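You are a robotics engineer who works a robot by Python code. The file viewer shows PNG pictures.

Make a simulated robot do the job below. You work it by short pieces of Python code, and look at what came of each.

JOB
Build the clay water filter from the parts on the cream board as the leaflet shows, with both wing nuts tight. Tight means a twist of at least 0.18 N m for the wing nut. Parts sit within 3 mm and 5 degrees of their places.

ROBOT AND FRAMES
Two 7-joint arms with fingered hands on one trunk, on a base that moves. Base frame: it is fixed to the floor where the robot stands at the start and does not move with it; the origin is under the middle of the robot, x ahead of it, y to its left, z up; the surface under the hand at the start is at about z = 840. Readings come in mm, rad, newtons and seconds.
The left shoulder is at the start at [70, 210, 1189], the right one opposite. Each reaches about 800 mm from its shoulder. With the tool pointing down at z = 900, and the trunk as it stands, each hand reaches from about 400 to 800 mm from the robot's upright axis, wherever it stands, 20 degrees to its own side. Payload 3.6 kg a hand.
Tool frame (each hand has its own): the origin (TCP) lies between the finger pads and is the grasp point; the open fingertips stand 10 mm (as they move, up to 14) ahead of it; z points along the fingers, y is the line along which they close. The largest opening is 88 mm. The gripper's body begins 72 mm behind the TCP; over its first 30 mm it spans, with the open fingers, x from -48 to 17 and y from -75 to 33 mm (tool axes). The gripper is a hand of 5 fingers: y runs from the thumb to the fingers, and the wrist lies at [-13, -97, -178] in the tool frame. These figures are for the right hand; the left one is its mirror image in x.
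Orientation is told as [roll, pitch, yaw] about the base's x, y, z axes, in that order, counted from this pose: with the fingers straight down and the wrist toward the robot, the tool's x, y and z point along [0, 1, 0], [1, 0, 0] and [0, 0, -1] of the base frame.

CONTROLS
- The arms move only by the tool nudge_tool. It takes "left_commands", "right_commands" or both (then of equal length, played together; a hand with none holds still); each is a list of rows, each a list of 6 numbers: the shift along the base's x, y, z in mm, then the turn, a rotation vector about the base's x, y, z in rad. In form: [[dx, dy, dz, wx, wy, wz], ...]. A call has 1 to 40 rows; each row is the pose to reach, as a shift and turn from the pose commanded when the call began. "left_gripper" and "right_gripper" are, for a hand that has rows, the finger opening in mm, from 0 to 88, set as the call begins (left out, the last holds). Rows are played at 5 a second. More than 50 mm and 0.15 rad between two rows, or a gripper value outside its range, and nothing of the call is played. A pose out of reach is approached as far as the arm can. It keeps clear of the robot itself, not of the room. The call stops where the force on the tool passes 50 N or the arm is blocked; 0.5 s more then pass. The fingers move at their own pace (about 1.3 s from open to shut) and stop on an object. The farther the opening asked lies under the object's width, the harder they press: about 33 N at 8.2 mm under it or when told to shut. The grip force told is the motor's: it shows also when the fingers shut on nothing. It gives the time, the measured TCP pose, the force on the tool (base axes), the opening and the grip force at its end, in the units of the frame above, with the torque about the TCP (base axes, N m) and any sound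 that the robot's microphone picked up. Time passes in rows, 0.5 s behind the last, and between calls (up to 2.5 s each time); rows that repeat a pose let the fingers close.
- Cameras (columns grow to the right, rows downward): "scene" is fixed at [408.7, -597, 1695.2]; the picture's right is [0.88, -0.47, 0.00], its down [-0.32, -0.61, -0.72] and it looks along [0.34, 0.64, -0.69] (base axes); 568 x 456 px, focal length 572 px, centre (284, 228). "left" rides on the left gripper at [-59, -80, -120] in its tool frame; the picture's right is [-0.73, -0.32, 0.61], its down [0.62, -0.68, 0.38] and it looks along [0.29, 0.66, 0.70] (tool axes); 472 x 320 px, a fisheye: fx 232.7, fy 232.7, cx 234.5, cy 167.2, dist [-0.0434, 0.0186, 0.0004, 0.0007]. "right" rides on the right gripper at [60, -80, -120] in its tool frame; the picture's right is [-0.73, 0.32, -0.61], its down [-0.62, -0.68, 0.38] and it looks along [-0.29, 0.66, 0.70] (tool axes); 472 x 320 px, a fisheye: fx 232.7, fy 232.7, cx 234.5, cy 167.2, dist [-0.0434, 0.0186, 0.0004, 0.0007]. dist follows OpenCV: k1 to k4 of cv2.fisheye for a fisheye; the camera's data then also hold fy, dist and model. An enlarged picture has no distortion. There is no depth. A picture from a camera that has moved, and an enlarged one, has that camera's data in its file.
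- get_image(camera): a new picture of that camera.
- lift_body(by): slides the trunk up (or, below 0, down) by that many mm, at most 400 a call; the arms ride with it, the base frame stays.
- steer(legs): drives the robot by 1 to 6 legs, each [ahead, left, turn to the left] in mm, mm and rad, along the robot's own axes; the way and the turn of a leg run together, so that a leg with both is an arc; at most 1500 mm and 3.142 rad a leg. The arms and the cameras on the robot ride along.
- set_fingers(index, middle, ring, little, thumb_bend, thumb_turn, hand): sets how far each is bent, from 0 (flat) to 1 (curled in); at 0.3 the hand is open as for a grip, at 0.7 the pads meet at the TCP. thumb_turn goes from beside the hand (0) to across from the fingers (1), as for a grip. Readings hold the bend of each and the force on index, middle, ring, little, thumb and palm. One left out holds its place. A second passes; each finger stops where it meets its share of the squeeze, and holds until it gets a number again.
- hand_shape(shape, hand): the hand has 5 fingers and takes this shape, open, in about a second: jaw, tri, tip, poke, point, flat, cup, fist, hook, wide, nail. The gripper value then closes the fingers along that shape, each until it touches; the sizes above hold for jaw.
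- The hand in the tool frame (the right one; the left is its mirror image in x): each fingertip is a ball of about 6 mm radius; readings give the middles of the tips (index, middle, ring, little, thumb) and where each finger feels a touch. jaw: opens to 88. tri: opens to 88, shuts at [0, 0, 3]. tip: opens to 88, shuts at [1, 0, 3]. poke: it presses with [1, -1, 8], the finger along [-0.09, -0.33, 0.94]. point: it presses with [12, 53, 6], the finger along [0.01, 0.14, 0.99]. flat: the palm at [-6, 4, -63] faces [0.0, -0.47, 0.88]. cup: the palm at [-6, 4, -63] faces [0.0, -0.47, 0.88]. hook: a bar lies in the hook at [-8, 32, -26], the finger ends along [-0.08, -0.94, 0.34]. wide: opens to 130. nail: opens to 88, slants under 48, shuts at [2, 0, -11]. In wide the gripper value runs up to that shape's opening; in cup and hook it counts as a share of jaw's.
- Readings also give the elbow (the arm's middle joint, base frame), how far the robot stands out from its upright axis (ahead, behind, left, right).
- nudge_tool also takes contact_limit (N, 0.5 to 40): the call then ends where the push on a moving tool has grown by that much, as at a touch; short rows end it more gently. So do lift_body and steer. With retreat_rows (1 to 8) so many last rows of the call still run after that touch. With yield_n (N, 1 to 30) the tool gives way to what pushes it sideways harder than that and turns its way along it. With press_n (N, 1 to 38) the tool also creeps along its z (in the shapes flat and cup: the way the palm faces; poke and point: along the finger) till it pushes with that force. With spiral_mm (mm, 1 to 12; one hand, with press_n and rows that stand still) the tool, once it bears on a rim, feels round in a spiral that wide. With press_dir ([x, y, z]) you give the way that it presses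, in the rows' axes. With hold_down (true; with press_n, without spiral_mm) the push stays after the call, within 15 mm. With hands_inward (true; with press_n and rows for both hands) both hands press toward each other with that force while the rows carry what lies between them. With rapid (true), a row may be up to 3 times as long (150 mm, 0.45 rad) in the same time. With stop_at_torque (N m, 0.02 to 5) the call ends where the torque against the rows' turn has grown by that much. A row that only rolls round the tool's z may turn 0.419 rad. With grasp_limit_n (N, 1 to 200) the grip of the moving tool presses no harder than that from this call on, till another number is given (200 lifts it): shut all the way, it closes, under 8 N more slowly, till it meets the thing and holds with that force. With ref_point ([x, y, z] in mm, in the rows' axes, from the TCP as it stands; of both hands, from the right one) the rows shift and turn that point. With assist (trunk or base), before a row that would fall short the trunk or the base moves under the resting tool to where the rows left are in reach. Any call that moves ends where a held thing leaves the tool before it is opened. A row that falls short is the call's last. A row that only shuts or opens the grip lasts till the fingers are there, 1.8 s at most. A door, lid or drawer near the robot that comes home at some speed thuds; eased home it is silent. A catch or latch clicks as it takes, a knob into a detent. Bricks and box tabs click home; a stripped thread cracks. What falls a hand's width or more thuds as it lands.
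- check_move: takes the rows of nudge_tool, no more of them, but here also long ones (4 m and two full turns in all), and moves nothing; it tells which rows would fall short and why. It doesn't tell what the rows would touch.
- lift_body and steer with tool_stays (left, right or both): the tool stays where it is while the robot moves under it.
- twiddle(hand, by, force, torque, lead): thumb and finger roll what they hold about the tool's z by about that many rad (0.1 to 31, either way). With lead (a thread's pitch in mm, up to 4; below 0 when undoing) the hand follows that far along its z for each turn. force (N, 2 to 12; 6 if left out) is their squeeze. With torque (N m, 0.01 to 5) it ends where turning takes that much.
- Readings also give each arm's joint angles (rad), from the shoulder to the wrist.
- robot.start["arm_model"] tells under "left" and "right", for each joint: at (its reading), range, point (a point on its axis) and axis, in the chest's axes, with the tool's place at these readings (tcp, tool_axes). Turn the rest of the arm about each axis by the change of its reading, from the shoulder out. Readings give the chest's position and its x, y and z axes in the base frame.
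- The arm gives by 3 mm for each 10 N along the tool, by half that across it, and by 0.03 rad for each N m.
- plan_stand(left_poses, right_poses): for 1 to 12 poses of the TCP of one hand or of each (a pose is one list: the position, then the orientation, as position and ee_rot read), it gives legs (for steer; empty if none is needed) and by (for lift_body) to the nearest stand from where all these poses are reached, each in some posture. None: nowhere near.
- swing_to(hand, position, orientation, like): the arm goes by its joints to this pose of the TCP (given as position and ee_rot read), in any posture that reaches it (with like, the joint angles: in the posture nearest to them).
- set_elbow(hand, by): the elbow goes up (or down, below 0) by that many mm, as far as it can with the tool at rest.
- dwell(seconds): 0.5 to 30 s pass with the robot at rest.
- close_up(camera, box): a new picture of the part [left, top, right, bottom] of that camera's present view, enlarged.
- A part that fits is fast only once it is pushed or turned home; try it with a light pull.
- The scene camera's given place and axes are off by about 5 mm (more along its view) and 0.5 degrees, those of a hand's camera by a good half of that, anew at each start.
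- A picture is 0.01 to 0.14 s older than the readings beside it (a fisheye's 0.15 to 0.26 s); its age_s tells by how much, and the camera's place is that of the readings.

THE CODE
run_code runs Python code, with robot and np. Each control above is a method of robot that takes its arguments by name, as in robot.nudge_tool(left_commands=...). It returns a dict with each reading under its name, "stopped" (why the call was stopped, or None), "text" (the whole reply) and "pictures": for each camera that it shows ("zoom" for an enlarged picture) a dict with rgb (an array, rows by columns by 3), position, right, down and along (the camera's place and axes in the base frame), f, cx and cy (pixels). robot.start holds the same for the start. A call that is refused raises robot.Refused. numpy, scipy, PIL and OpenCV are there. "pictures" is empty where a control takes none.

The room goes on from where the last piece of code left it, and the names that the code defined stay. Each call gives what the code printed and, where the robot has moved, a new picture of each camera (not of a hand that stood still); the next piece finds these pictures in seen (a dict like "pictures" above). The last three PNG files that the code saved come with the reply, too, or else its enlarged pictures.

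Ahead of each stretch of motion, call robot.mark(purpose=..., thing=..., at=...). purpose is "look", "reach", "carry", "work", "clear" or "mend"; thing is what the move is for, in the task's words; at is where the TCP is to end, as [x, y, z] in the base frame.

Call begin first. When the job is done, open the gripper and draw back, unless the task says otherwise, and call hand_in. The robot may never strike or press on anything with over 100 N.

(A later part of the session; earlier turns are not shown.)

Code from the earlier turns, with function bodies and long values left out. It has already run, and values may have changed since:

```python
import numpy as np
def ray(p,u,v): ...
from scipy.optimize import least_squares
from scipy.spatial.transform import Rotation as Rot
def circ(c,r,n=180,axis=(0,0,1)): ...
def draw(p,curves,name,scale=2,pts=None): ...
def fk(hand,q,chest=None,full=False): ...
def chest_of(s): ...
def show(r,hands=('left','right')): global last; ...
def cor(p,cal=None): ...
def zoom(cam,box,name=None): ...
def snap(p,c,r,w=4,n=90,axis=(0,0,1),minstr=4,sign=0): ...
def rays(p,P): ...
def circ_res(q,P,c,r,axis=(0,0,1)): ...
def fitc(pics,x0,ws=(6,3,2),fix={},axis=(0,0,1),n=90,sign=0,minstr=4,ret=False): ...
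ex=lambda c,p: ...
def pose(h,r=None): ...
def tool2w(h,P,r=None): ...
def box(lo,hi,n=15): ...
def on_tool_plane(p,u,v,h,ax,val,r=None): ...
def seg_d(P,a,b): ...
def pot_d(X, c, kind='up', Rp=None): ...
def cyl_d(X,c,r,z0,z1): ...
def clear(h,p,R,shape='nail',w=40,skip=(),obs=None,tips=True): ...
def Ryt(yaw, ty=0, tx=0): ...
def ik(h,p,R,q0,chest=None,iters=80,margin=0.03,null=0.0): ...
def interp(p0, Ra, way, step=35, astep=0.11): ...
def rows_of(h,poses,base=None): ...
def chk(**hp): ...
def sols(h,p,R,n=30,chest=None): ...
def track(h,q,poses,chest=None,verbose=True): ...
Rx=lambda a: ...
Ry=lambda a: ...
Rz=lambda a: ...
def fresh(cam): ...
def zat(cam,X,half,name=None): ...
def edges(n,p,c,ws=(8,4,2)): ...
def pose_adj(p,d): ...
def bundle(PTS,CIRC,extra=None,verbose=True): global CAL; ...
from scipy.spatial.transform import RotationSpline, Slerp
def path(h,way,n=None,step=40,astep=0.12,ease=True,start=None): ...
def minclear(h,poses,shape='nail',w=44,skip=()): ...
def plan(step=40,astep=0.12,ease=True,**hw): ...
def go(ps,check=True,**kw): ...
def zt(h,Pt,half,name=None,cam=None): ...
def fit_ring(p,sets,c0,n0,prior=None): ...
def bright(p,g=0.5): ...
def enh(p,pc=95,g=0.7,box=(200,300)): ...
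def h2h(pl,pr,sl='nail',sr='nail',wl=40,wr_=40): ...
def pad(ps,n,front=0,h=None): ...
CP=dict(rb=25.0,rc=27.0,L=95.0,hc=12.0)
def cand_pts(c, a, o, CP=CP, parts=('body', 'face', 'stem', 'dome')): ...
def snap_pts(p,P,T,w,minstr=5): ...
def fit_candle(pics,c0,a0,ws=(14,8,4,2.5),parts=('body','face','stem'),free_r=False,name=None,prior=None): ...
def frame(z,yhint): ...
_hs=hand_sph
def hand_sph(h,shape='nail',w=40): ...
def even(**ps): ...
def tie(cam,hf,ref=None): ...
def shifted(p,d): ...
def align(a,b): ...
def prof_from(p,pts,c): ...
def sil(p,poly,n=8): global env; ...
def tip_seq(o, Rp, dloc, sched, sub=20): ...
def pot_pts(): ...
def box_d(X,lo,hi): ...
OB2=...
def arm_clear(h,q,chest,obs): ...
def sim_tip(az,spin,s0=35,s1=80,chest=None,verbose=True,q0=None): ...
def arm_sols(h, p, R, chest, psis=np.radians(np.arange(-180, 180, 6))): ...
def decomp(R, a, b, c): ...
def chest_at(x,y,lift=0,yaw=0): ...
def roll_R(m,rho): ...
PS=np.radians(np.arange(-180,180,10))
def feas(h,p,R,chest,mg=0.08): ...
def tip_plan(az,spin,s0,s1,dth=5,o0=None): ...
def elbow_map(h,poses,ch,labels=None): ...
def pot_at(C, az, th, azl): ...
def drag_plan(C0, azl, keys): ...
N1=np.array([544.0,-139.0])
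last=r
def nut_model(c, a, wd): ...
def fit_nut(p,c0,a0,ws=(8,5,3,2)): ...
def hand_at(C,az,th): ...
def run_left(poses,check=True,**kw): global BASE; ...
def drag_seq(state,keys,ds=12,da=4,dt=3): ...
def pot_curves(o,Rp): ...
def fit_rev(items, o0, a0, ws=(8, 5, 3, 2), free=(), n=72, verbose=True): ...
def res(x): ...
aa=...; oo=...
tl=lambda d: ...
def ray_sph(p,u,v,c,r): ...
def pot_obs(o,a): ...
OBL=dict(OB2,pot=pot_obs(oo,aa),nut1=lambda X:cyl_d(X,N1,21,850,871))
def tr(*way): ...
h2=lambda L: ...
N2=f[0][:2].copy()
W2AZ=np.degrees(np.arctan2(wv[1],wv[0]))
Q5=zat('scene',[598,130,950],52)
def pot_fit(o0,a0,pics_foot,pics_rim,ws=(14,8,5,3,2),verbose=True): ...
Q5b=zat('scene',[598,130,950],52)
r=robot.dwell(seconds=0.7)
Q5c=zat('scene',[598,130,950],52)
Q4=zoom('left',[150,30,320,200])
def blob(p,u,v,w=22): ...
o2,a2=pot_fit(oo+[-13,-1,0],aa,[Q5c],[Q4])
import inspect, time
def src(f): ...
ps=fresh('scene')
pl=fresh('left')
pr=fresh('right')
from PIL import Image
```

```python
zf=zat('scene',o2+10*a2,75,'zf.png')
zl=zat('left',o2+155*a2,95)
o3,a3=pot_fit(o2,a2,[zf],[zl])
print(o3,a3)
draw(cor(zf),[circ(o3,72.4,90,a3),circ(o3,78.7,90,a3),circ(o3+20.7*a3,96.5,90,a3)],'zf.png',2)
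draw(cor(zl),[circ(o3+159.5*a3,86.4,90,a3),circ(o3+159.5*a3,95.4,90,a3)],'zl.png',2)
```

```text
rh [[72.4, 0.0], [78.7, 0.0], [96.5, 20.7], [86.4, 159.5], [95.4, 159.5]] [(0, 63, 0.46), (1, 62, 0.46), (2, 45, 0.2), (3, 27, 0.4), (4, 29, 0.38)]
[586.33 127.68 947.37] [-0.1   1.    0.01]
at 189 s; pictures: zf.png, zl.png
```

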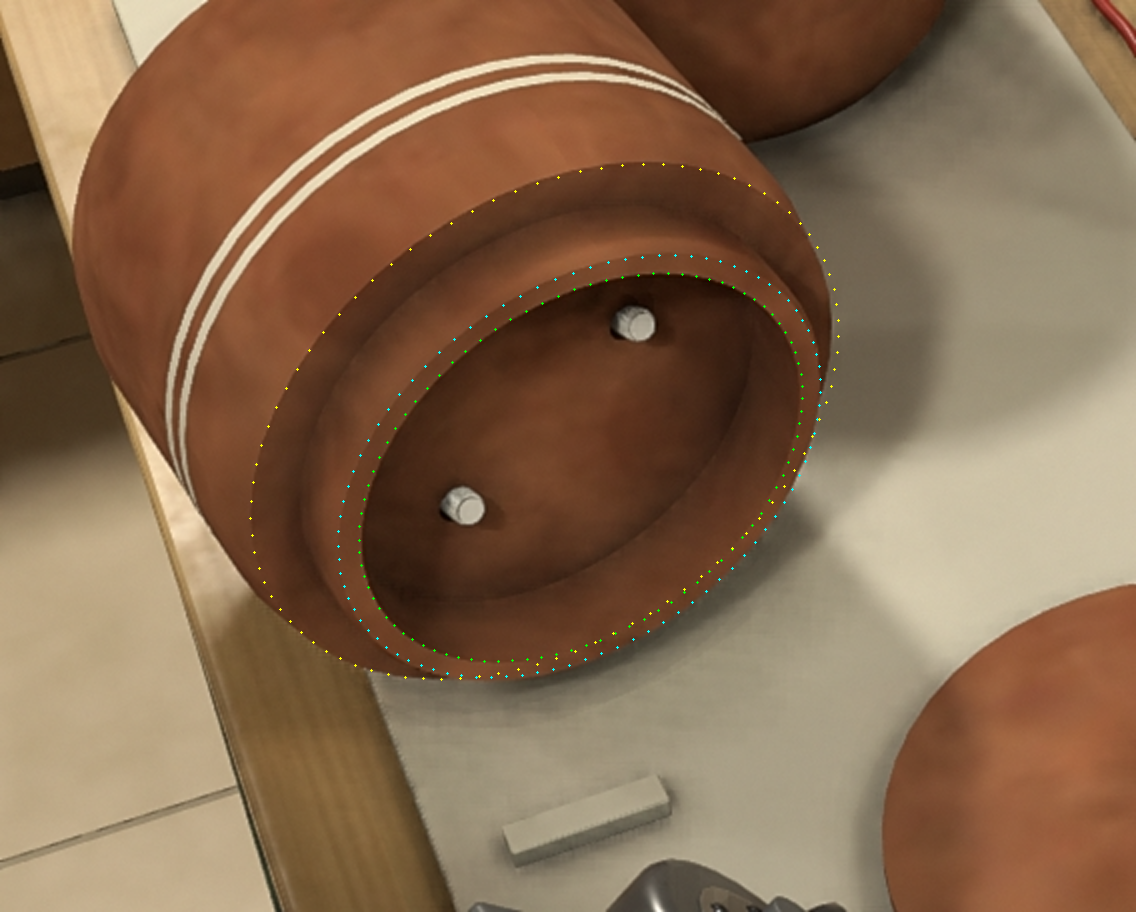

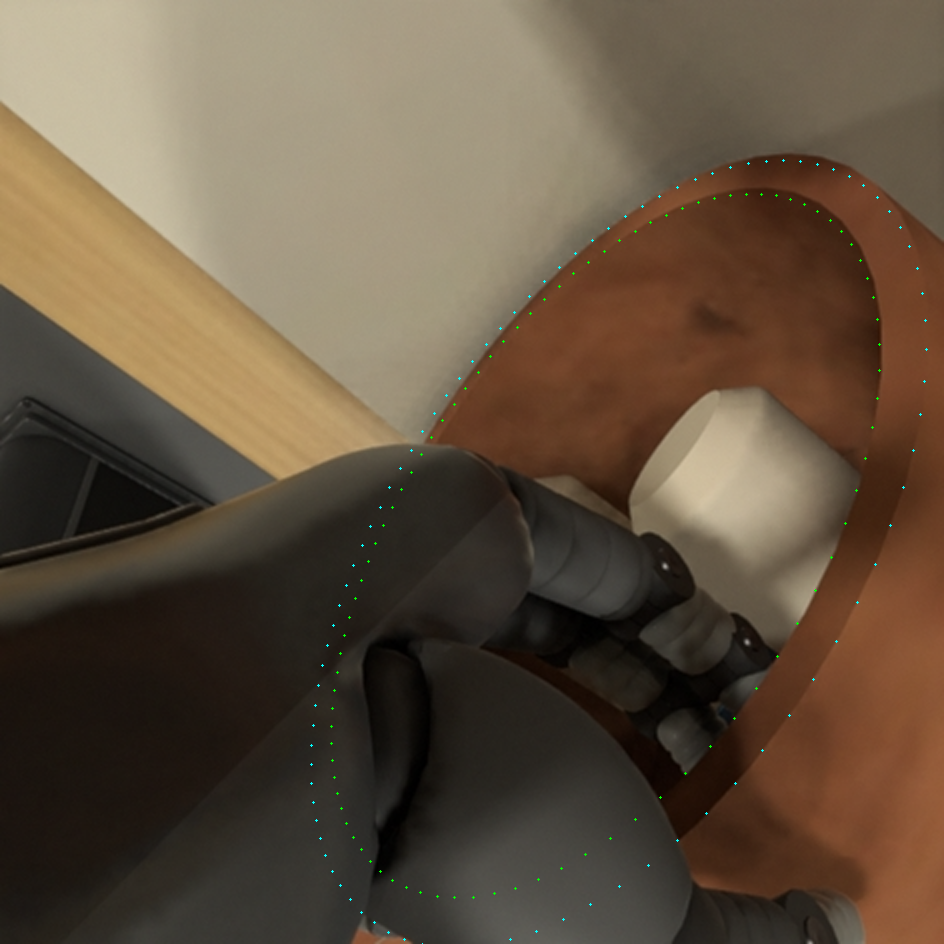

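```python
robot.mark(purpose='look',thing='upper pot',at=[586,268,1042])
def foot_now(o_,a_):
    z=zat('scene',o_+10*a_,75)
    o,a=pot_fit(o_,a_,[z],[],ws=(16,8,5,3,2),verbose=False); return o,a,z
for i in range(3):
    r=robot.dwell(seconds=0.7); last=r
    z=zat('scene',o3+10*a3,75)
    im=np.asarray(z['rgb']).astype(float); m=(im.min(2)>150)&(np.abs(im[...,0]-im[...,2])<35)
    out=[]
    for (u,v) in [(317,162),(231,253)]:
        mm=m[v-25:v+25,u-30:u+30]; yy,xx=np.nonzero(mm); out.append((round(xx.mean()+u-30,1),round(yy.mean()+v-25,1),len(xx)))
    print(r['time'],out,r['left_finger forces'])
```

```text
189.6 [(np.float64(324.7), np.float64(166.7), 9), (np.float64(232.8), np.float64(255.4), 132)] [0.0, 0.0, 0.0, 0.0, 0.1, 0.0]
190.5 [(np.float64(319.7), np.float64(165.4), 22), (np.float64(231.6), np.float64(256.2), 138)] [0.1, 0.1, 0.0, 0.1, 0.0, 0.0]
191.4 [(np.float64(318.8), np.float64(165.8), 32), (np.float64(231.2), np.float64(256.5), 149)] [0.1, 0.0, 0.1, 0.1, 0.0, 0.0]
at 191 s; pictures: scene, 537_zoom.png, 540_zoom.png, 543_zoom.png
```

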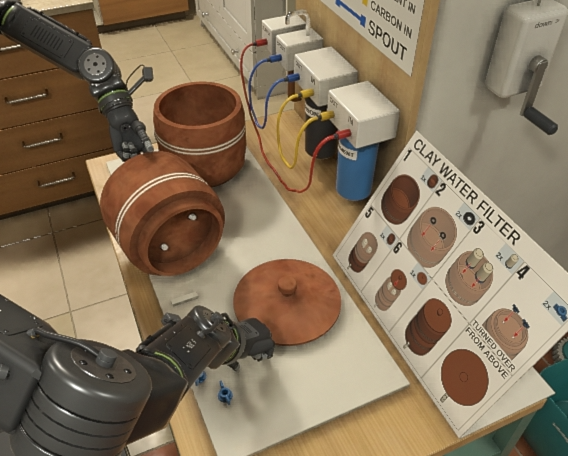

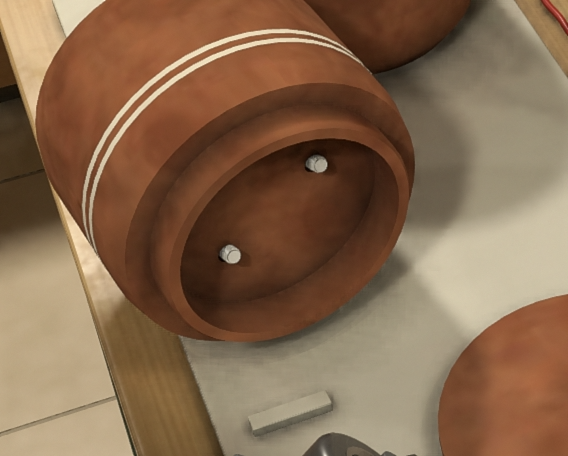

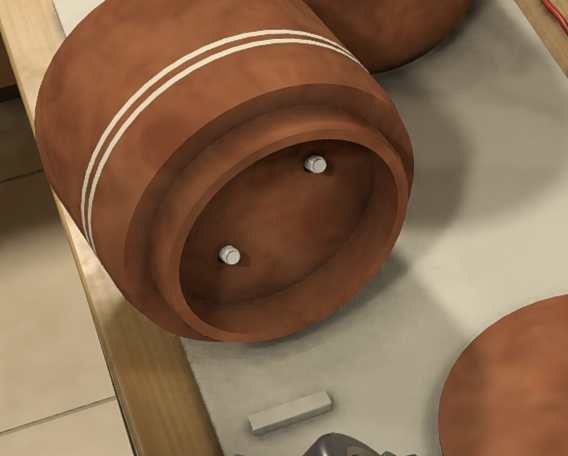

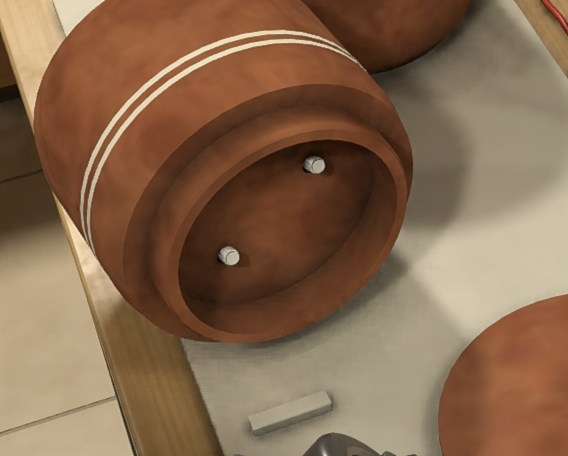

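```python
zf=zat('scene',o3+10*a3,75)
zl=zat('left',o3+155*a3,95)
o4,a4=pot_fit(o3,a3,[zf],[zl]); print(o4,a4)
zs=zat('scene',o4+25*a4,45,'zs.png')
zc=zat('left',np.array([598,262,930.]),55,'zc.png')
Image.open('zs.png').resize((1136,912),Image.LANCZOS).save('zs.png')
Image.open('zc.png').resize((944,944),Image.LANCZOS).save('zc.png')
print(CP); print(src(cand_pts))
```

```text
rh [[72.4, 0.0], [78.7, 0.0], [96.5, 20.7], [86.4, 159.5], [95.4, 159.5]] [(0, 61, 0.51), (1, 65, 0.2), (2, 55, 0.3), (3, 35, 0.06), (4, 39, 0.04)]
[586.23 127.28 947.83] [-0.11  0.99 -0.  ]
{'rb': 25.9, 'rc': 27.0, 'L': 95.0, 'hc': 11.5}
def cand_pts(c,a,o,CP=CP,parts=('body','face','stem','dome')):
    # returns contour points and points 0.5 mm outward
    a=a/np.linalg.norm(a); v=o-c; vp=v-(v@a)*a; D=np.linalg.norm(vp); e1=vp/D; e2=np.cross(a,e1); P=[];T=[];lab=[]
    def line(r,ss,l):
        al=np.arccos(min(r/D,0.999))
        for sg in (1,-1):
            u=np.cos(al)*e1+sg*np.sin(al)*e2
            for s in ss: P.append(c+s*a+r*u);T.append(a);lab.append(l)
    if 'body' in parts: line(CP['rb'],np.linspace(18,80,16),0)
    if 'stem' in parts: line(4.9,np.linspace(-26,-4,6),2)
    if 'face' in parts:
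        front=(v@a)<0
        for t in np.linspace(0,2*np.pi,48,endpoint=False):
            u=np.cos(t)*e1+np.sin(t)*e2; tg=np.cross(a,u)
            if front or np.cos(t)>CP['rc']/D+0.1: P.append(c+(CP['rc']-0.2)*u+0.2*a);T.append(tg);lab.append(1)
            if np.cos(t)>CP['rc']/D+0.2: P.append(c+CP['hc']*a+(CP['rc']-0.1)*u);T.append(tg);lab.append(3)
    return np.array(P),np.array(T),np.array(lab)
at 191 s; pictures: zs.png, zc.png
```

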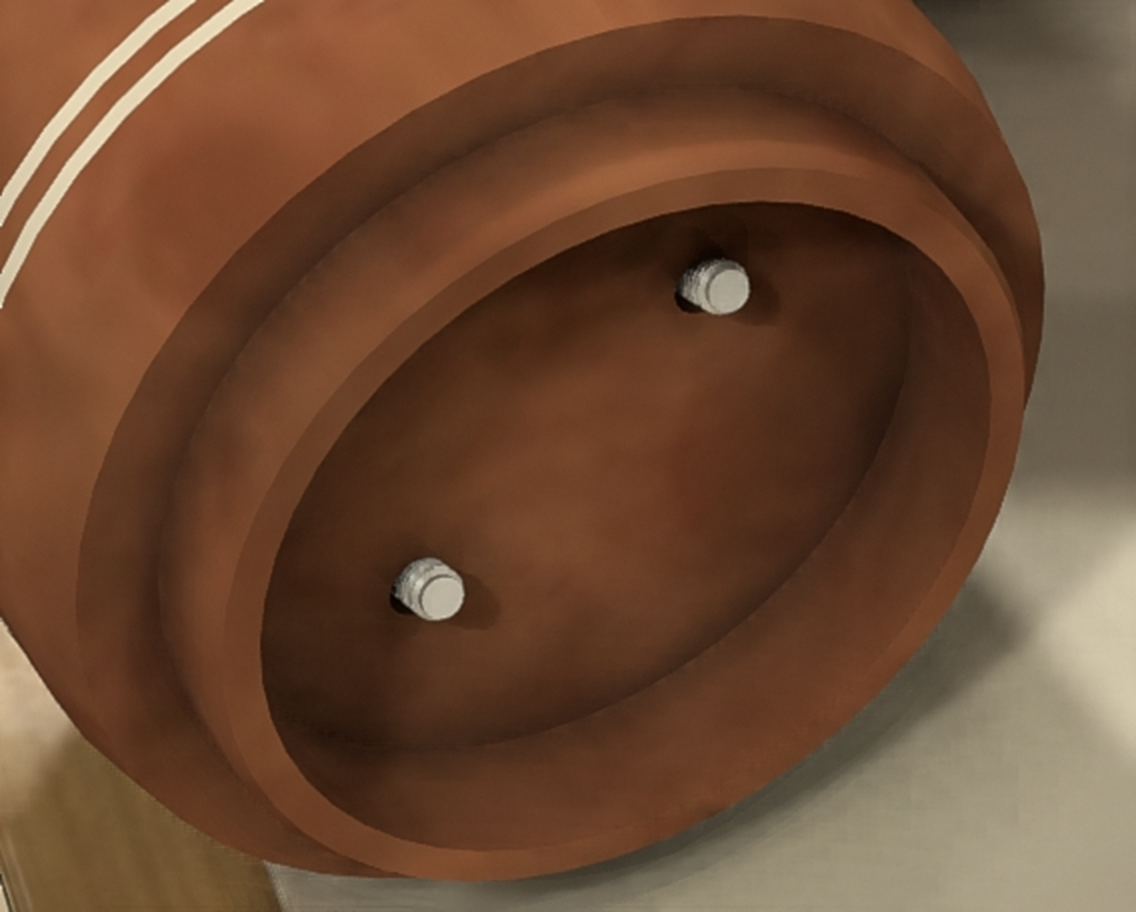

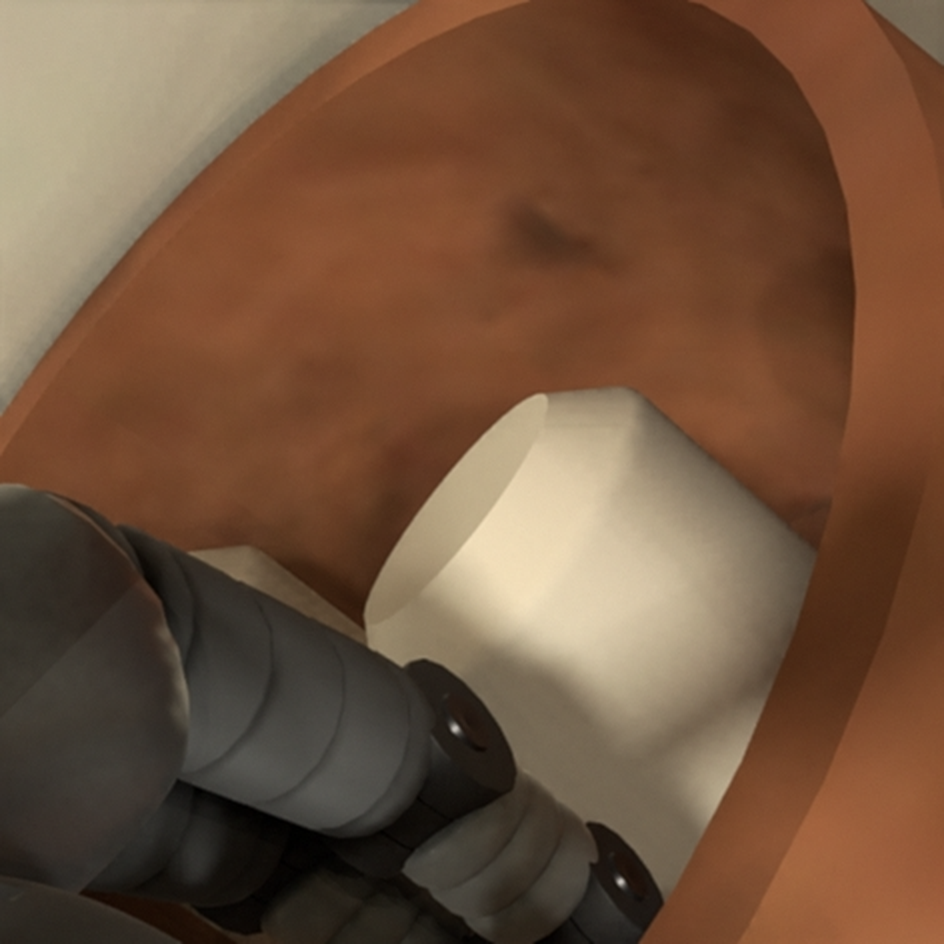

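```python
def on_h(p,u,v,o,a,h):
    c,d=ray(cor(p),u,v); t=((o+h*a-c)@a)/(d@a); return c+t*d
def pframe(a):
    ex=np.cross(a,[0,0,1.]); ex/=np.linalg.norm(ex); ez=np.cross(ex,a); return ex,ez
def loc(X,o,a):
    ex,ez=pframe(a); v=np.array(X)-o; return np.array([v@ex,v@ez,v@a])
ex,ez=pframe(a4); print(ex,ez)
for n,(u,v) in dict(hf=(699,290),hn=(415,592)).items():
    X=on_h(zs,u/2-.25,v/2-.25,o4,a4,30.3); L=loc(X,o4,a4); print(n,X,L,np.hypot(*L[:2]),np.degrees(np.arctan2(L[1],L[0])))
for n,(u,v) in dict(tf=(728,288),tn=(440,594)).items():
    for h in (19,21,23):
        X=on_h(zs,u/2-.25,v/2-.25,o4,a4,h); L=loc(X,o4,a4); print(n,X,L)
# far dome face ellipse points
P=np.array([(545,394),(549,410),(540,447),(515,495),(480,542),(440,585),(400,615),(370,624),(364,608),(378,565),(405,520),(445,470),(490,423),(525,398)])/2-.25
q=cor(zc)
Hf=o4+35*a4+37.8*(np.cos(np.radians(34))*ex+np.sin(np.radians(34))*ez)
def res(x):
    c=x[:3]; ax=(c-Hf)/np.linalg.norm(c-Hf)
    return np.r_[circ_res(q,P,c,x[3],ax),(np.linalg.norm(c-Hf)-109)*0.5]
s=least_squares(res,[598,262,930,18]); print(s.x,np.abs(s.fun).max(),loc(s.x[:3],o4,a4)); Df=s.x[:3]
cf=(Df-Hf)/np.linalg.norm(Df-Hf); print(cf,np.degrees(np.arccos(cf@a4)))
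draw(q,[circ(Df,s.x[3],60,cf),circ(Df-12*cf,25.9,60,cf),circ(Df-40*cf,25.9,60,cf)],'zc.png',2)
```

```text
[ 0.99  0.11 -0.  ] [-0.  0.  1.]
hf [613.46 160.94 967.82] [30.89 20.04 30.3 ] 36.82169490245834 32.97903415685937
hn [550.55 153.65 925.63] [-32.44 -22.15  30.3 ] 39.28334025825622 -145.6812922867604
tf [615.8  149.84 976.57] [31.95 28.78 19.  ]
tf [616.37 151.92 974.59] [32.75 26.8  21.  ]
tf [616.94 154.   972.6 ] [33.56 24.82 23.  ]
tn [552.77 142.54 934.34] [-31.5  -13.46  19.  ]
tn [553.17 144.6  932.24] [-30.87 -15.56  21.  ]
tn [553.57 146.65 930.14] [-30.24 -17.65  23.  ]
[595.9  269.83 935.46  17.47] 0.8967193623837133 [ 25.85 -12.12 140.54]
[-0.16  0.94 -0.3 ] 17.712778955029837
at 191 s; pictures: zc.png
```

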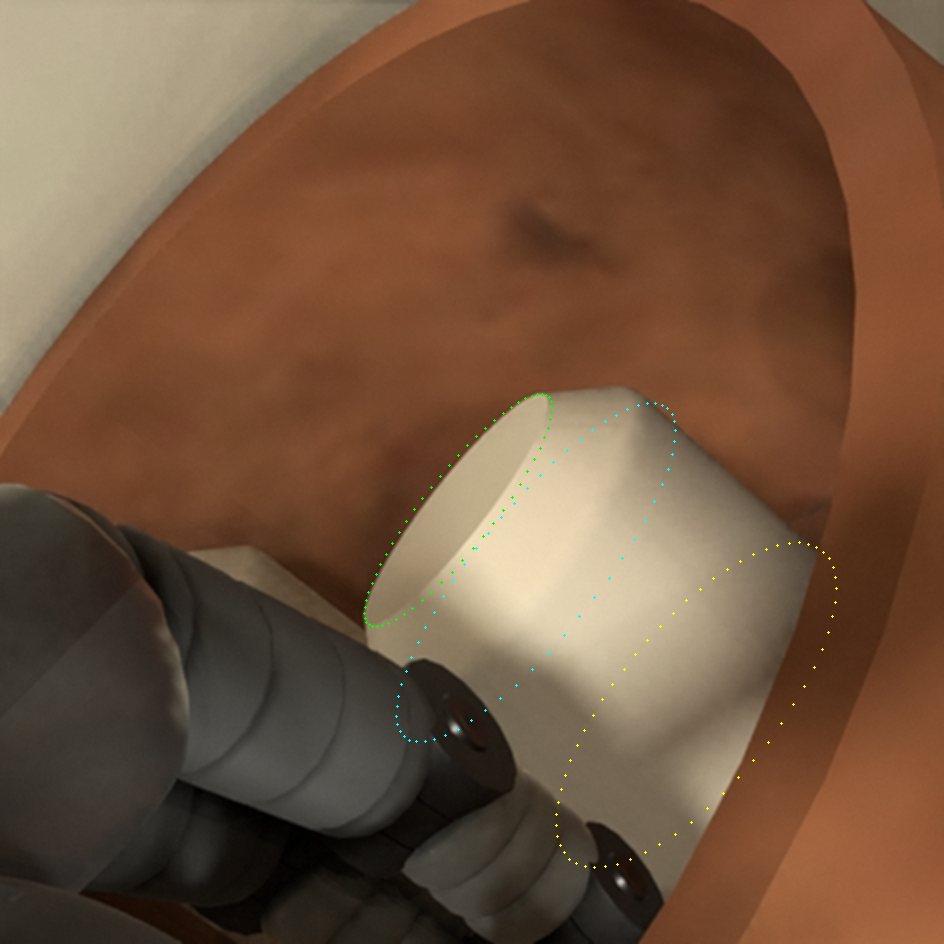

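```python
def capsule(A,B,r):
    A=np.array(A,float);B=np.array(B,float);L=np.linalg.norm(B-A);ax=(B-A)/L
    def f(X):
        v=X-A; s=v@ax; rad=np.linalg.norm(v-np.outer(s,ax),axis=1)-r; e=np.maximum(-s,s-L)
        return np.where((rad>0)&(e>0),np.hypot(rad,e),np.maximum(rad,e))
    return f
def LR(a,rho,pitch=0,yaw=0):
    ex,ez=pframe(a); R=frame(-a,-(np.cos(np.radians(rho))*ez-np.sin(np.radians(rho))*ex))
    return Rot.from_rotvec(ez*np.radians(yaw)).as_matrix()@Rot.from_rotvec(ex*np.radians(pitch)).as_matrix()@R
print(LR(a4,90,20).round(2))
def W(l,o=None,a=None):
    o=o4 if o is None else o; a=a4 if a is None else a; ex,ez=pframe(a); return o+l[0]*ex+l[1]*ez+l[2]*a
Hn=W([-31.3,-21.1,35]); Dn=W([-27,-54,139]); cn=(Dn-Hn)/np.linalg.norm(Dn-Hn)
Df=W([26,-14,140]); cf=(Df-Hf)/np.linalg.norm(Df-Hf)
ob=dict(OB2); ob['pot']=pot_obs(o4,a4); ob['near']=capsule(Dn-95*cn,Dn,26); 
ch=chest_of(last)
print(ch)
for rho in (30,45,60,75,90):
  for pit in (-18,0,15):
    G=Df-27*cf; R=LR(a4,rho,pit); p=G-3*R[:,2]
    c=clear('left',p,R,'tri',68,obs=ob)
    # end pose: rigid rotation about hole
    Ra=align(cf,a4); G2=W([31.3,21.1,138-27]); R2=Ra@R; p2=G2-3*R2[:,2]
    c2=clear('left',p2,R2,'tri',52,obs=ob)
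    s1=feas('left',p,R,ch); s2=feas('left',p2,R2,ch)
    f=lambda c:{k:v for k,v in c.items() if v[0]<25}
    print(rho,pit,f(c),len(s1),'|',f(c2),len(s2))
```

```text
[[-0.04  0.99  0.11]
 [ 0.34  0.11 -0.93]
 [-0.94 -0.   -0.34]]
(array([ 132.5,  159.8, 1289.1]), array([[ 1.,  0.,  0.],
       [-0.,  1., -0.],
       [-0.,  0.,  1.]]))
30 -18 {'board': (21.1, 52), 'pot': (1.1, 42), 'near': (-1.8, 54)} 24 | {'pot': (15.3, 42), 'near': (20.5, 53)} 21
30 0 {'pot': (5.8, 42), 'near': (7.6, 53)} 26 | {'pot': (2.7, 38)} 17
30 15 {'pot': (12.0, 42), 'near': (15.8, 53)} 21 | {'pot': (-16.3, 37)} 14
45 -18 {'board': (16.9, 52), 'pot': (-0.6, 42), 'near': (-1.3, 54)} 28 | {'pot': (8.8, 42)} 24
45 0 {'pot': (3.3, 42), 'near': (8.6, 54)} 28 | {'pot': (7.2, 42)} 19
45 15 {'pot': (7.4, 42), 'near': (17.5, 54)} 22 | {'pot': (-9.9, 37)} 17
60 -18 {'board': (13.5, 2), 'pot': (-1.1, 42), 'near': (2.8, 54)} 28 | {'pot': (3.4, 42)} 30
60 0 {'pot': (2.0, 42), 'near': (12.0, 54)} 31 | {'pot': (0.8, 42)} 24
60 15 {'pot': (4.1, 42), 'near': (20.3, 54)} 27 | {'pot': (-2.4, 42)} 19
75 -18 {'board': (-9.9, 2), 'pot': (-1.1, 46), 'near': (10.7, 54)} 24 | {'pot': (-0.7, 42)} 30
75 0 {'pot': (1.8, 42), 'near': (17.9, 54)} 29 | {'pot': (-4.1, 42)} 27
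75 15 {'pot': (2.5, 42), 'near': (17.7, 40)} 31 | {'pot': (-7.4, 42)} 21
90 -18 {'board': (-34.2, 2), 'pot': (-0.5, 46), 'near': (4.1, 39)} 27 | {'pot': (-3.5, 42)} 23
90 0 {'board': (21.1, 2), 'pot': (1.8, 46), 'near': (9.0, 40)} 26 | {'pot': (-7.5, 42)} 27
90 15 {'pot': (2.4, 42), 'near': (9.0, 40)} 22 | {'pot': (-10.6, 42)} 25
at 191 s; pictures: none, as the robot has not moved
```

```python
def grip_eval(rho,pit,yaw,dep,w=64):
    G=Df-dep*cf; R=LR(a4,rho,pit,yaw); p=G-3*R[:,2]
    c=clear('left',p,R,'tri',w,obs=ob)
    Ra=align(cf,a4); G2=W([31.3,21.1,138-dep]); R2=Ra@R; p2=G2-3*R2[:,2]
    c2=clear('left',p2,R2,'tri',52,obs=ob)
    c3=clear('left',p,R,'tri',w,obs={'c':capsule(Df-95*cf,Df-5*cf,26)},tips=False)
    return min(v[0] for v in c.values()),min(v[0] for v in c2.values()),c3['c'][0],(p,R),(p2,R2)
res_=[]
for rho in (15,25,35,45,55):
  for pit in (-15,-10,-5,0,5):
    for yaw in (-10,-5,0,5,10):
      for dep in (22,):
        e=grip_eval(rho,pit,yaw,dep); res_.append((min(e[:2]),rho,pit,yaw,dep,*e[:3]))
res_.sort(reverse=True)
for r_ in res_[:15]: print(r_)
print(grip_eval(35,-8,0,22)[:3],grip_eval(35,-8,0,25)[:3])
```

```text
(8.8, 55, 5, 10, 22, 9.5, 8.8, 5.6)
(7.2, 55, 0, 10, 22, 7.2, 9.5, 5.5)
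(7.1, 45, 0, 5, 22, 7.1, 10.4, 5.5)
(6.0, 45, 5, 5, 22, 9.4, 6.0, 5.5)
(5.8, 35, 0, 5, 22, 7.6, 5.8, 5.5)
(5.6, 55, 0, 5, 22, 6.5, 5.6, 5.5)
(5.4, 45, 5, 0, 22, 5.4, 5.9, 5.6)
(5.1, 45, 5, 10, 22, 7.2, 5.1, 5.9)
(5.1, 35, -5, 5, 22, 5.1, 9.7, 5.5)
(5.0, 55, -5, 10, 22, 5.0, 9.9, 5.5)
(4.9, 45, -5, 5, 22, 4.9, 10.9, 5.5)
(4.8, 55, 5, 5, 22, 8.3, 4.8, 5.6)
(4.8, 45, 0, 10, 22, 4.8, 11.3, 5.6)
(4.7, 55, -5, 5, 22, 4.7, 6.2, 5.5)
(4.7, 25, -5, 5, 22, 4.7, 5.5, 5.5)
(2.2, 11.6, 5.7) (3.0, 10.9, 5.0)
at 191 s; pictures: none, as the robot has not moved
```

```python
print(PS.round(2)[:5],len(PS), N1,N2,W2AZ)
def psi_of(h,q,ch):
    p,R=fk(h,q,ch); s=arm_sols(h,p,R,ch,PS); i=min(s,key=lambda t:np.abs(t[1]-q).max()); return i[0],i[1]
print(psi_of('right',np.array(last['right_joint angles']),ch))
Sf=W([31.3,21.1,13.3])
poses=[pose('right')];lab=['now']
for n,N,yw in (('N1',N1,-4),('N2',N2,-33)):
    poses.append((np.array([N[0],N[1],865.5]),Ryt(yw)));lab.append(n)
Rs0=roll_R(a4,100)
sl=Slerp([0,1],Rot.from_matrix([Ryt(-4),Rs0]))
for t in np.linspace(0,1,7):
    poses.append((np.array([N1[0],N1[1],930])*(1-t)+t*(Sf-60*a4),sl(t).as_matrix()));lab.append('%.2f'%t)
for rho in range(130,-71,-15):
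    poses.append((Sf-10*a4,roll_R(a4,rho)));lab.append(rho)
print('       '+''.join(str(i%10) for i in range(36)))
elbow_map('right',poses,ch,lab)
for rho in range(130,-71,-15):
    ob2=dict(OB2); ob2['pot']=pot_obs(o4,a4)
    out=[]
    for hh in (5,20):
        c=clear('right',W([31.3,21.1,hh]),roll_R(a4,rho),'tri',18,obs=ob2); out.append({k:v for k,v in c.items() if v[0]<20})
    for hh in (5,20):
        c=clear('right',W([-31.3,-21.1,hh]),roll_R(a4,rho),'tri',18,obs=ob2); out.append({k:v for k,v in c.items() if v[0]<20})
    print(rho,out)
```

```text
[-3.14 -2.97 -2.79 -2.62 -2.44] 36 [ 544. -139.] [521.21 -84.82] 57.154989667025895
(6, array([ 1.43,  1.03, -2.26,  1.83,  0.23, -0.43,  1.5 ]))
       012345678901234567890123456789012345
  now |     --******--****            *    |
   N1 |      ---------------               |
   N2 |      *           ***               |
 0.00 |       *********                    |
 0.17 |       *********               *    |
 0.33 |      -*********-                   |
 0.50 |      **********--                  |
 0.67 |     ******--------                 |
 0.83 |     ****++***-----                 |
 1.00 |    ******+++*******                |
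  130 |      *****+++*****                 |
  115 |     ******+++*******               |
  100 |     ******++********               |
   85 |     ******+*--------               |
   70 |     *****+-*********               |
   55 |     **** **********                |
   40 |     **-**********                  |
   25 |     -++*********                   |
   10 |     ++********                     |
   -5 |     ++*******                      |
  -20 |     ++******                       |
  -35 |    +++****                         |
  -50 |                                    |
  -65 |                                    |
130 [{'lid': (6.5, 2), 'board': (-11.0, 2), 'pot': (9.4, 47)}, {'lid': (6.0, 2), 'bars': (9.8, 2), 'board': (-11.0, 2), 'pot': (0.0, 48)}, {'bars': (-8.9, 24), 'board': (-53.2, 2), 'pot': (9.3, 39)}, {'bars': (-11.7, 23), 'board': (-53.2, 2), 'pot': (-2.7, 39)}]
115 [{'board': (8.6, 2), 'pot': (9.3, 43)}, {'board': (8.6, 2), 'pot': (-0.0, 48)}, {'bars': (-3.0, 23), 'board': (-33.6, 2), 'pot': (9.4, 39)}, {'bars': (-3.3, 23), 'board': (-33.6, 2), 'pot': (-2.6, 39)}]
100 [{'pot': (9.0, 43)}, {'pot': (-0.0, 40)}, {'bars': (10.9, 22), 'board': (-10.4, 2), 'pot': (9.9, 39)}, {'bars': (7.3, 22), 'board': (-10.4, 2), 'pot': (-1.6, 39)}]
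85 [{'pot': (9.5, 43)}, {'pot': (-0.0, 48)}, {'bars': (15.1, 30), 'board': (14.7, 2), 'pot': (11.0, 39)}, {'bars': (15.1, 30), 'board': (14.7, 2), 'pot': (-0.0, 48)}]
70 [{'pot': (10.8, 43)}, {'pot': (-0.0, 44)}, {'bars': (12.6, 52), 'pot': (12.9, 39)}, {'bars': (12.6, 52), 'pot': (-0.0, 44)}]
55 [{'pot': (12.9, 43)}, {'pot': (0.0, 40)}, {'bars': (12.1, 52), 'board': (19.9, 52), 'pot': (15.0, 48)}, {'bars': (12.1, 52), 'board': (19.9, 52), 'pot': (-0.0, 40)}]
40 [{'pot': (15.0, 44)}, {'pot': (-0.0, 44)}, {'bars': (14.6, 52), 'pot': (15.0, 44)}, {'bars': (14.5, 52), 'pot': (-0.0, 44)}]
25 [{'pot': (15.0, 40)}, {'pot': (0.0, 40)}, {'bars': (19.8, 52), 'pot': (15.0, 40)}, {'bars': (19.8, 52), 'pot': (-0.0, 40)}]
10 [{'pot': (15.0, 44)}, {'pot': (0.0, 44)}, {'pot': (12.4, 47)}, {'pot': (-0.0, 44)}]
-5 [{'pot': (12.5, 39)}, {'pot': (-0.0, 44)}, {'pot': (10.5, 47)}, {'pot': (-0.0, 44)}]
-20 [{'pot': (10.7, 39)}, {'pot': (-0.0, 39)}, {'pot': (9.3, 47)}, {'pot': (-0.0, 40)}]
-35 [{'pot': (9.7, 39)}, {'pot': (-1.9, 39)}, {'pot': (9.0, 47)}, {'pot': (-0.0, 40)}]
-50 [{'pot': (9.3, 39)}, {'pot': (-2.7, 39)}, {'lid': (19.2, 0), 'pot': (9.4, 47)}, {'pot': (-0.0, 40)}]
-65 [{'pot': (9.4, 39)}, {'pot': (-2.6, 39)}, {'lid': (3.6, 0), 'pot': (9.3, 43)}, {'lid': (3.5, 0), 'pot': (-0.0, 44)}]
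at 191 s; pictures: none, as the robot has not moved
```

```python
e=grip_eval(45,-2,5,22); print(e[:3]); (Gp,GR),(Ep,ER)=e[3],e[4]
p0,R0l=pose('left')
pre=Gp-52*GR[:,2]
wl=[(p0+30*a4,R0l),(p0+52*a4+[0,0,-25],Slerp([0,1],Rot.from_matrix([R0l,GR]))(0.25).as_matrix()),(pre,GR)]
PL=path('left',wl,step=22,astep=0.1)
pr0,Rr0=pose('right')
PR=path('right',[(pr0+[-8,-6,28],Rr0),(np.array([N1[0],N1[1],903.]),Ryt(-4))],n=len(PL),step=25)
ob['far']=capsule(Df-95*cf,Df,26)
for p,R in PL:
    c=clear('left',p,R,'tri',64,obs=ob); print(loc(p,o4,a4).round(0),{k:v for k,v in c.items() if v[0]<25})
chk(left=PL,right=PR)
```

```text
(6.2, 10.9, 5.5)
[ 16.  95. 151.] {'pot': (18.0, 51)}
[ 16.  95. 170.] {'pot': (19.6, 44)}
[ 16.  87. 183.] {}
[ 16.  73. 192.] {}
[ 16.  61. 192.] {'pot': (22.0, 40)}
[ 17.  50. 192.] {'pot': (21.2, 40)}
[ 17.  39. 191.] {'pot': (24.4, 40)}
[ 18.  27. 189.] {}
[ 19.  15. 186.] {}
[ 20.   4. 181.] {}
[ 22.  -5. 177.] {'pot': (24.9, 44)}
[ 22.  -9. 174.] {'pot': (21.3, 44), 'far': (23.3, 40)}
every row is in reach
left fingertips at the last pose, as now bent (base frame): [[608.0, 303.0, 930.0], [598.0, 301.0, 919.0], [560.0, 345.0, 926.0], [553.0, 348.0, 920.0], [574.0, 298.0, 953.0]]
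right fingertips at the last pose, as now bent (base frame): [[568.0, -140.0, 900.0], [539.0, -145.0, 943.0], [536.0, -159.0, 950.0], [535.0, -169.0, 955.0], [519.0, -137.0, 900.0]]
at 191 s; pictures: scene
```

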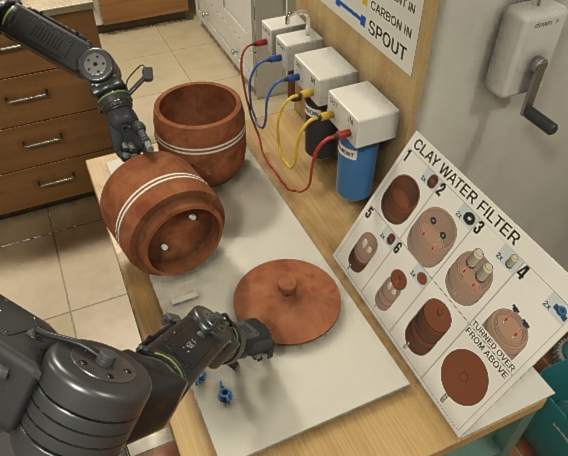

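```python
robot.mark(purpose='reach',thing='far candle (left hand), wing nut (right hand)',at=[float(v) for v in pre.round()])
zc_old=zc
r=go({'left':PL,'right':PR},left_gripper=64,right_gripper=37,contact_limit=None) if False else go({'left':PL,'right':PR},left_gripper=64)
zc=zat('left',W([0,-25,140]),80,'zc.png'); Image.open('zc.png').resize((944,944),Image.LANCZOS).save('zc.png')
```

```text
t 194.6 stopped: None
left pos [588.8, 300.3, 939.5] rot [-1.622, 0.783, 0.166] F [-0.2, -0.7, 0.1] M [0.03, 0.01, -0.01] w 64.2 gf 0.0
   q [0.309, 1.038, -1.004, 1.81, 2.452, -0.127, 0.616] ff [0.0, 0.0, 0.0, 0.1, 0.0, 0.1]
right pos [543.7, -139.3, 902.8] rot [0.002, 0.002, -0.073] F [1.0, -1.1, 0.6] M [-0.01, 0.01, -0.01] w 37.1 gf 0.1
   q [1.34, 1.286, -2.103, 2.152, 0.243, -0.857, 1.604] ff [0.1, 0.0, 0.0, 0.0, 0.0, 0.0]
TEXT: left joints allow a turn about the tool's z of: [1.745, -1.92] | right joints allow a turn about the tool's z of: [1.571, -0.698]
at 195 s; pictures: scene, right, left, zc.png
```

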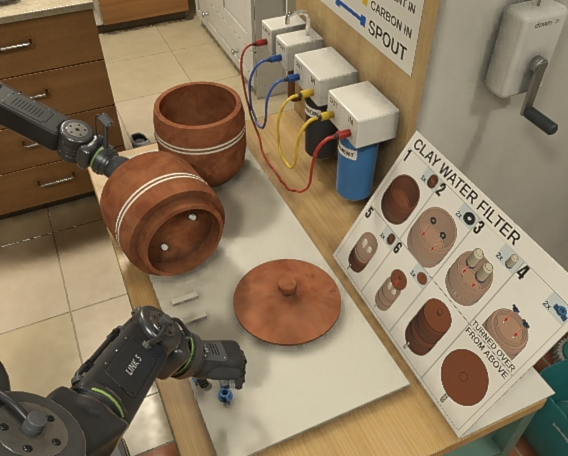

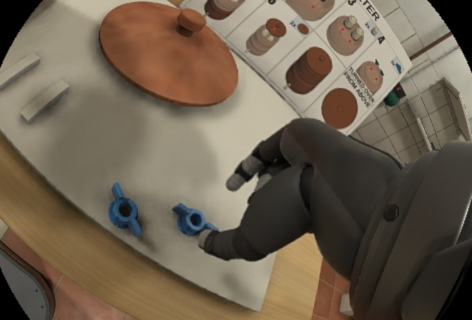

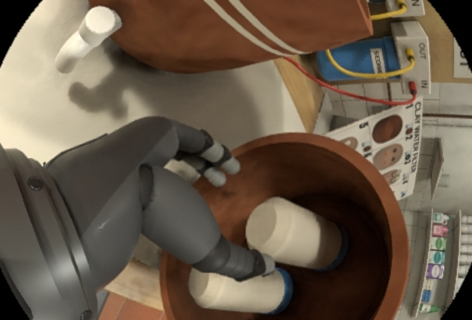

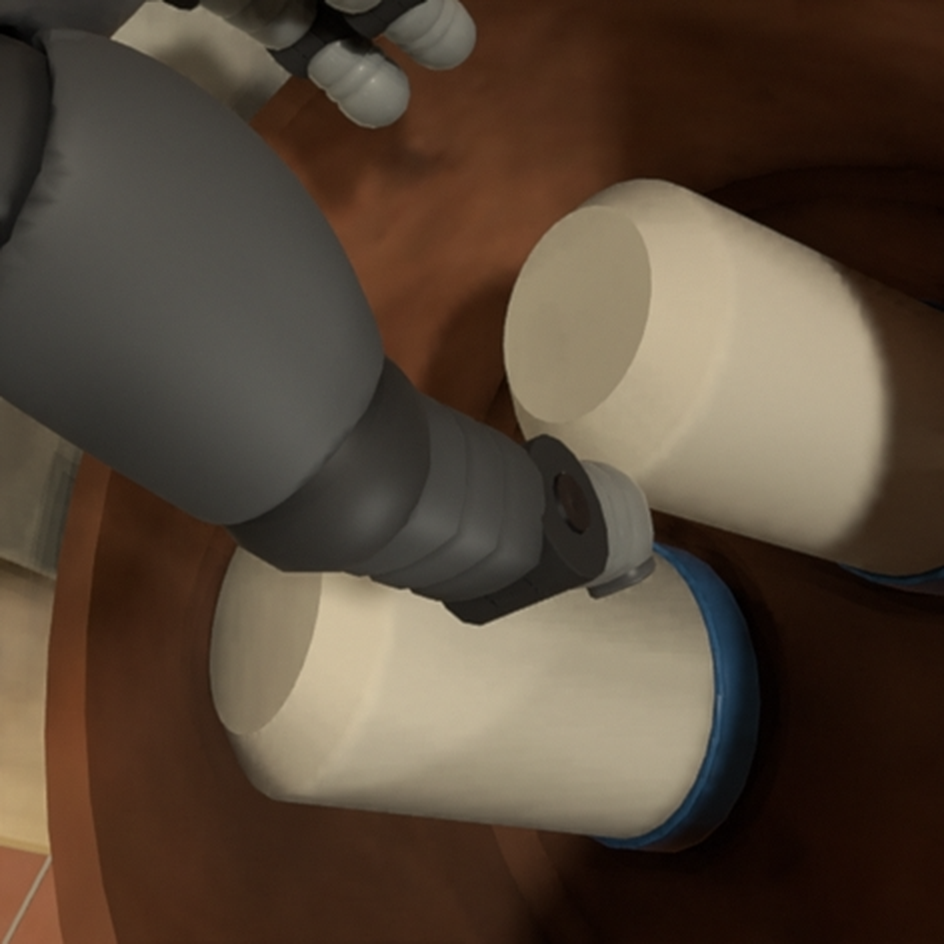

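```python
zr=zat('left',o4+150*a4,125)
zf=zat('scene',o4+10*a4,75)
o5,a5=pot_fit(o4,a4,[zf],[zr]); print(o5,a5)
zA=zat('left',Df-40*cf,55); zB=zat('left',Dn-40*cn,60)
draw(cor(zr),[circ(o5+159.5*a5,86.4,90,a5),circ(o5+159.5*a5,95.4,90,a5)],'zr.png',2)
def cdraw(p,D,c,name,re=17.5,ch_=10):
    P,T,lab=cand_pts(D-95*c,c,cor(p)['position'],CP,('body',))
    draw(cor(p),[circ(D,re,40,c),circ(D-ch_*c,25.9,50,c),P,circ(D-(95-11.5)*c,26,50,c),circ(D-95*c,27,50,c)],name,2)
cdraw(zA,Df,cf,'zA.png'); cdraw(zB,Dn,cn,'zB.png')
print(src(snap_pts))
```

```text
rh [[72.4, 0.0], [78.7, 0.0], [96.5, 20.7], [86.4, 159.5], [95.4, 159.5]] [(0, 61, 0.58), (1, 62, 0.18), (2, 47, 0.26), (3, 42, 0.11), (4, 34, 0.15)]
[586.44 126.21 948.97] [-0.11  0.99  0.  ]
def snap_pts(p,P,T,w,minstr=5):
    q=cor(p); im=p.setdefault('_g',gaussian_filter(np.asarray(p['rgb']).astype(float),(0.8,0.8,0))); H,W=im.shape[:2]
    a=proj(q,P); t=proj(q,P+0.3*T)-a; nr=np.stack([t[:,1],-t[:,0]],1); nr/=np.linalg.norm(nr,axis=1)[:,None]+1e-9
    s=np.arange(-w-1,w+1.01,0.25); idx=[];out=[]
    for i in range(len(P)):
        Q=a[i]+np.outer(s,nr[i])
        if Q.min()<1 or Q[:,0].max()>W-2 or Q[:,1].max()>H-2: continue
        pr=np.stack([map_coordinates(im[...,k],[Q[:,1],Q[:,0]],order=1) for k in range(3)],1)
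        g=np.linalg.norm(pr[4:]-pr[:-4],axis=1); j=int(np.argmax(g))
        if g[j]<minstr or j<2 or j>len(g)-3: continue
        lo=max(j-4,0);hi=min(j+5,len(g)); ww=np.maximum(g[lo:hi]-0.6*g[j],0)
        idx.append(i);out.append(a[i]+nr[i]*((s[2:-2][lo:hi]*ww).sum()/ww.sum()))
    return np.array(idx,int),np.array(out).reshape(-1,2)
at 195 s; pictures: zr.png, zA.png, zB.png
```

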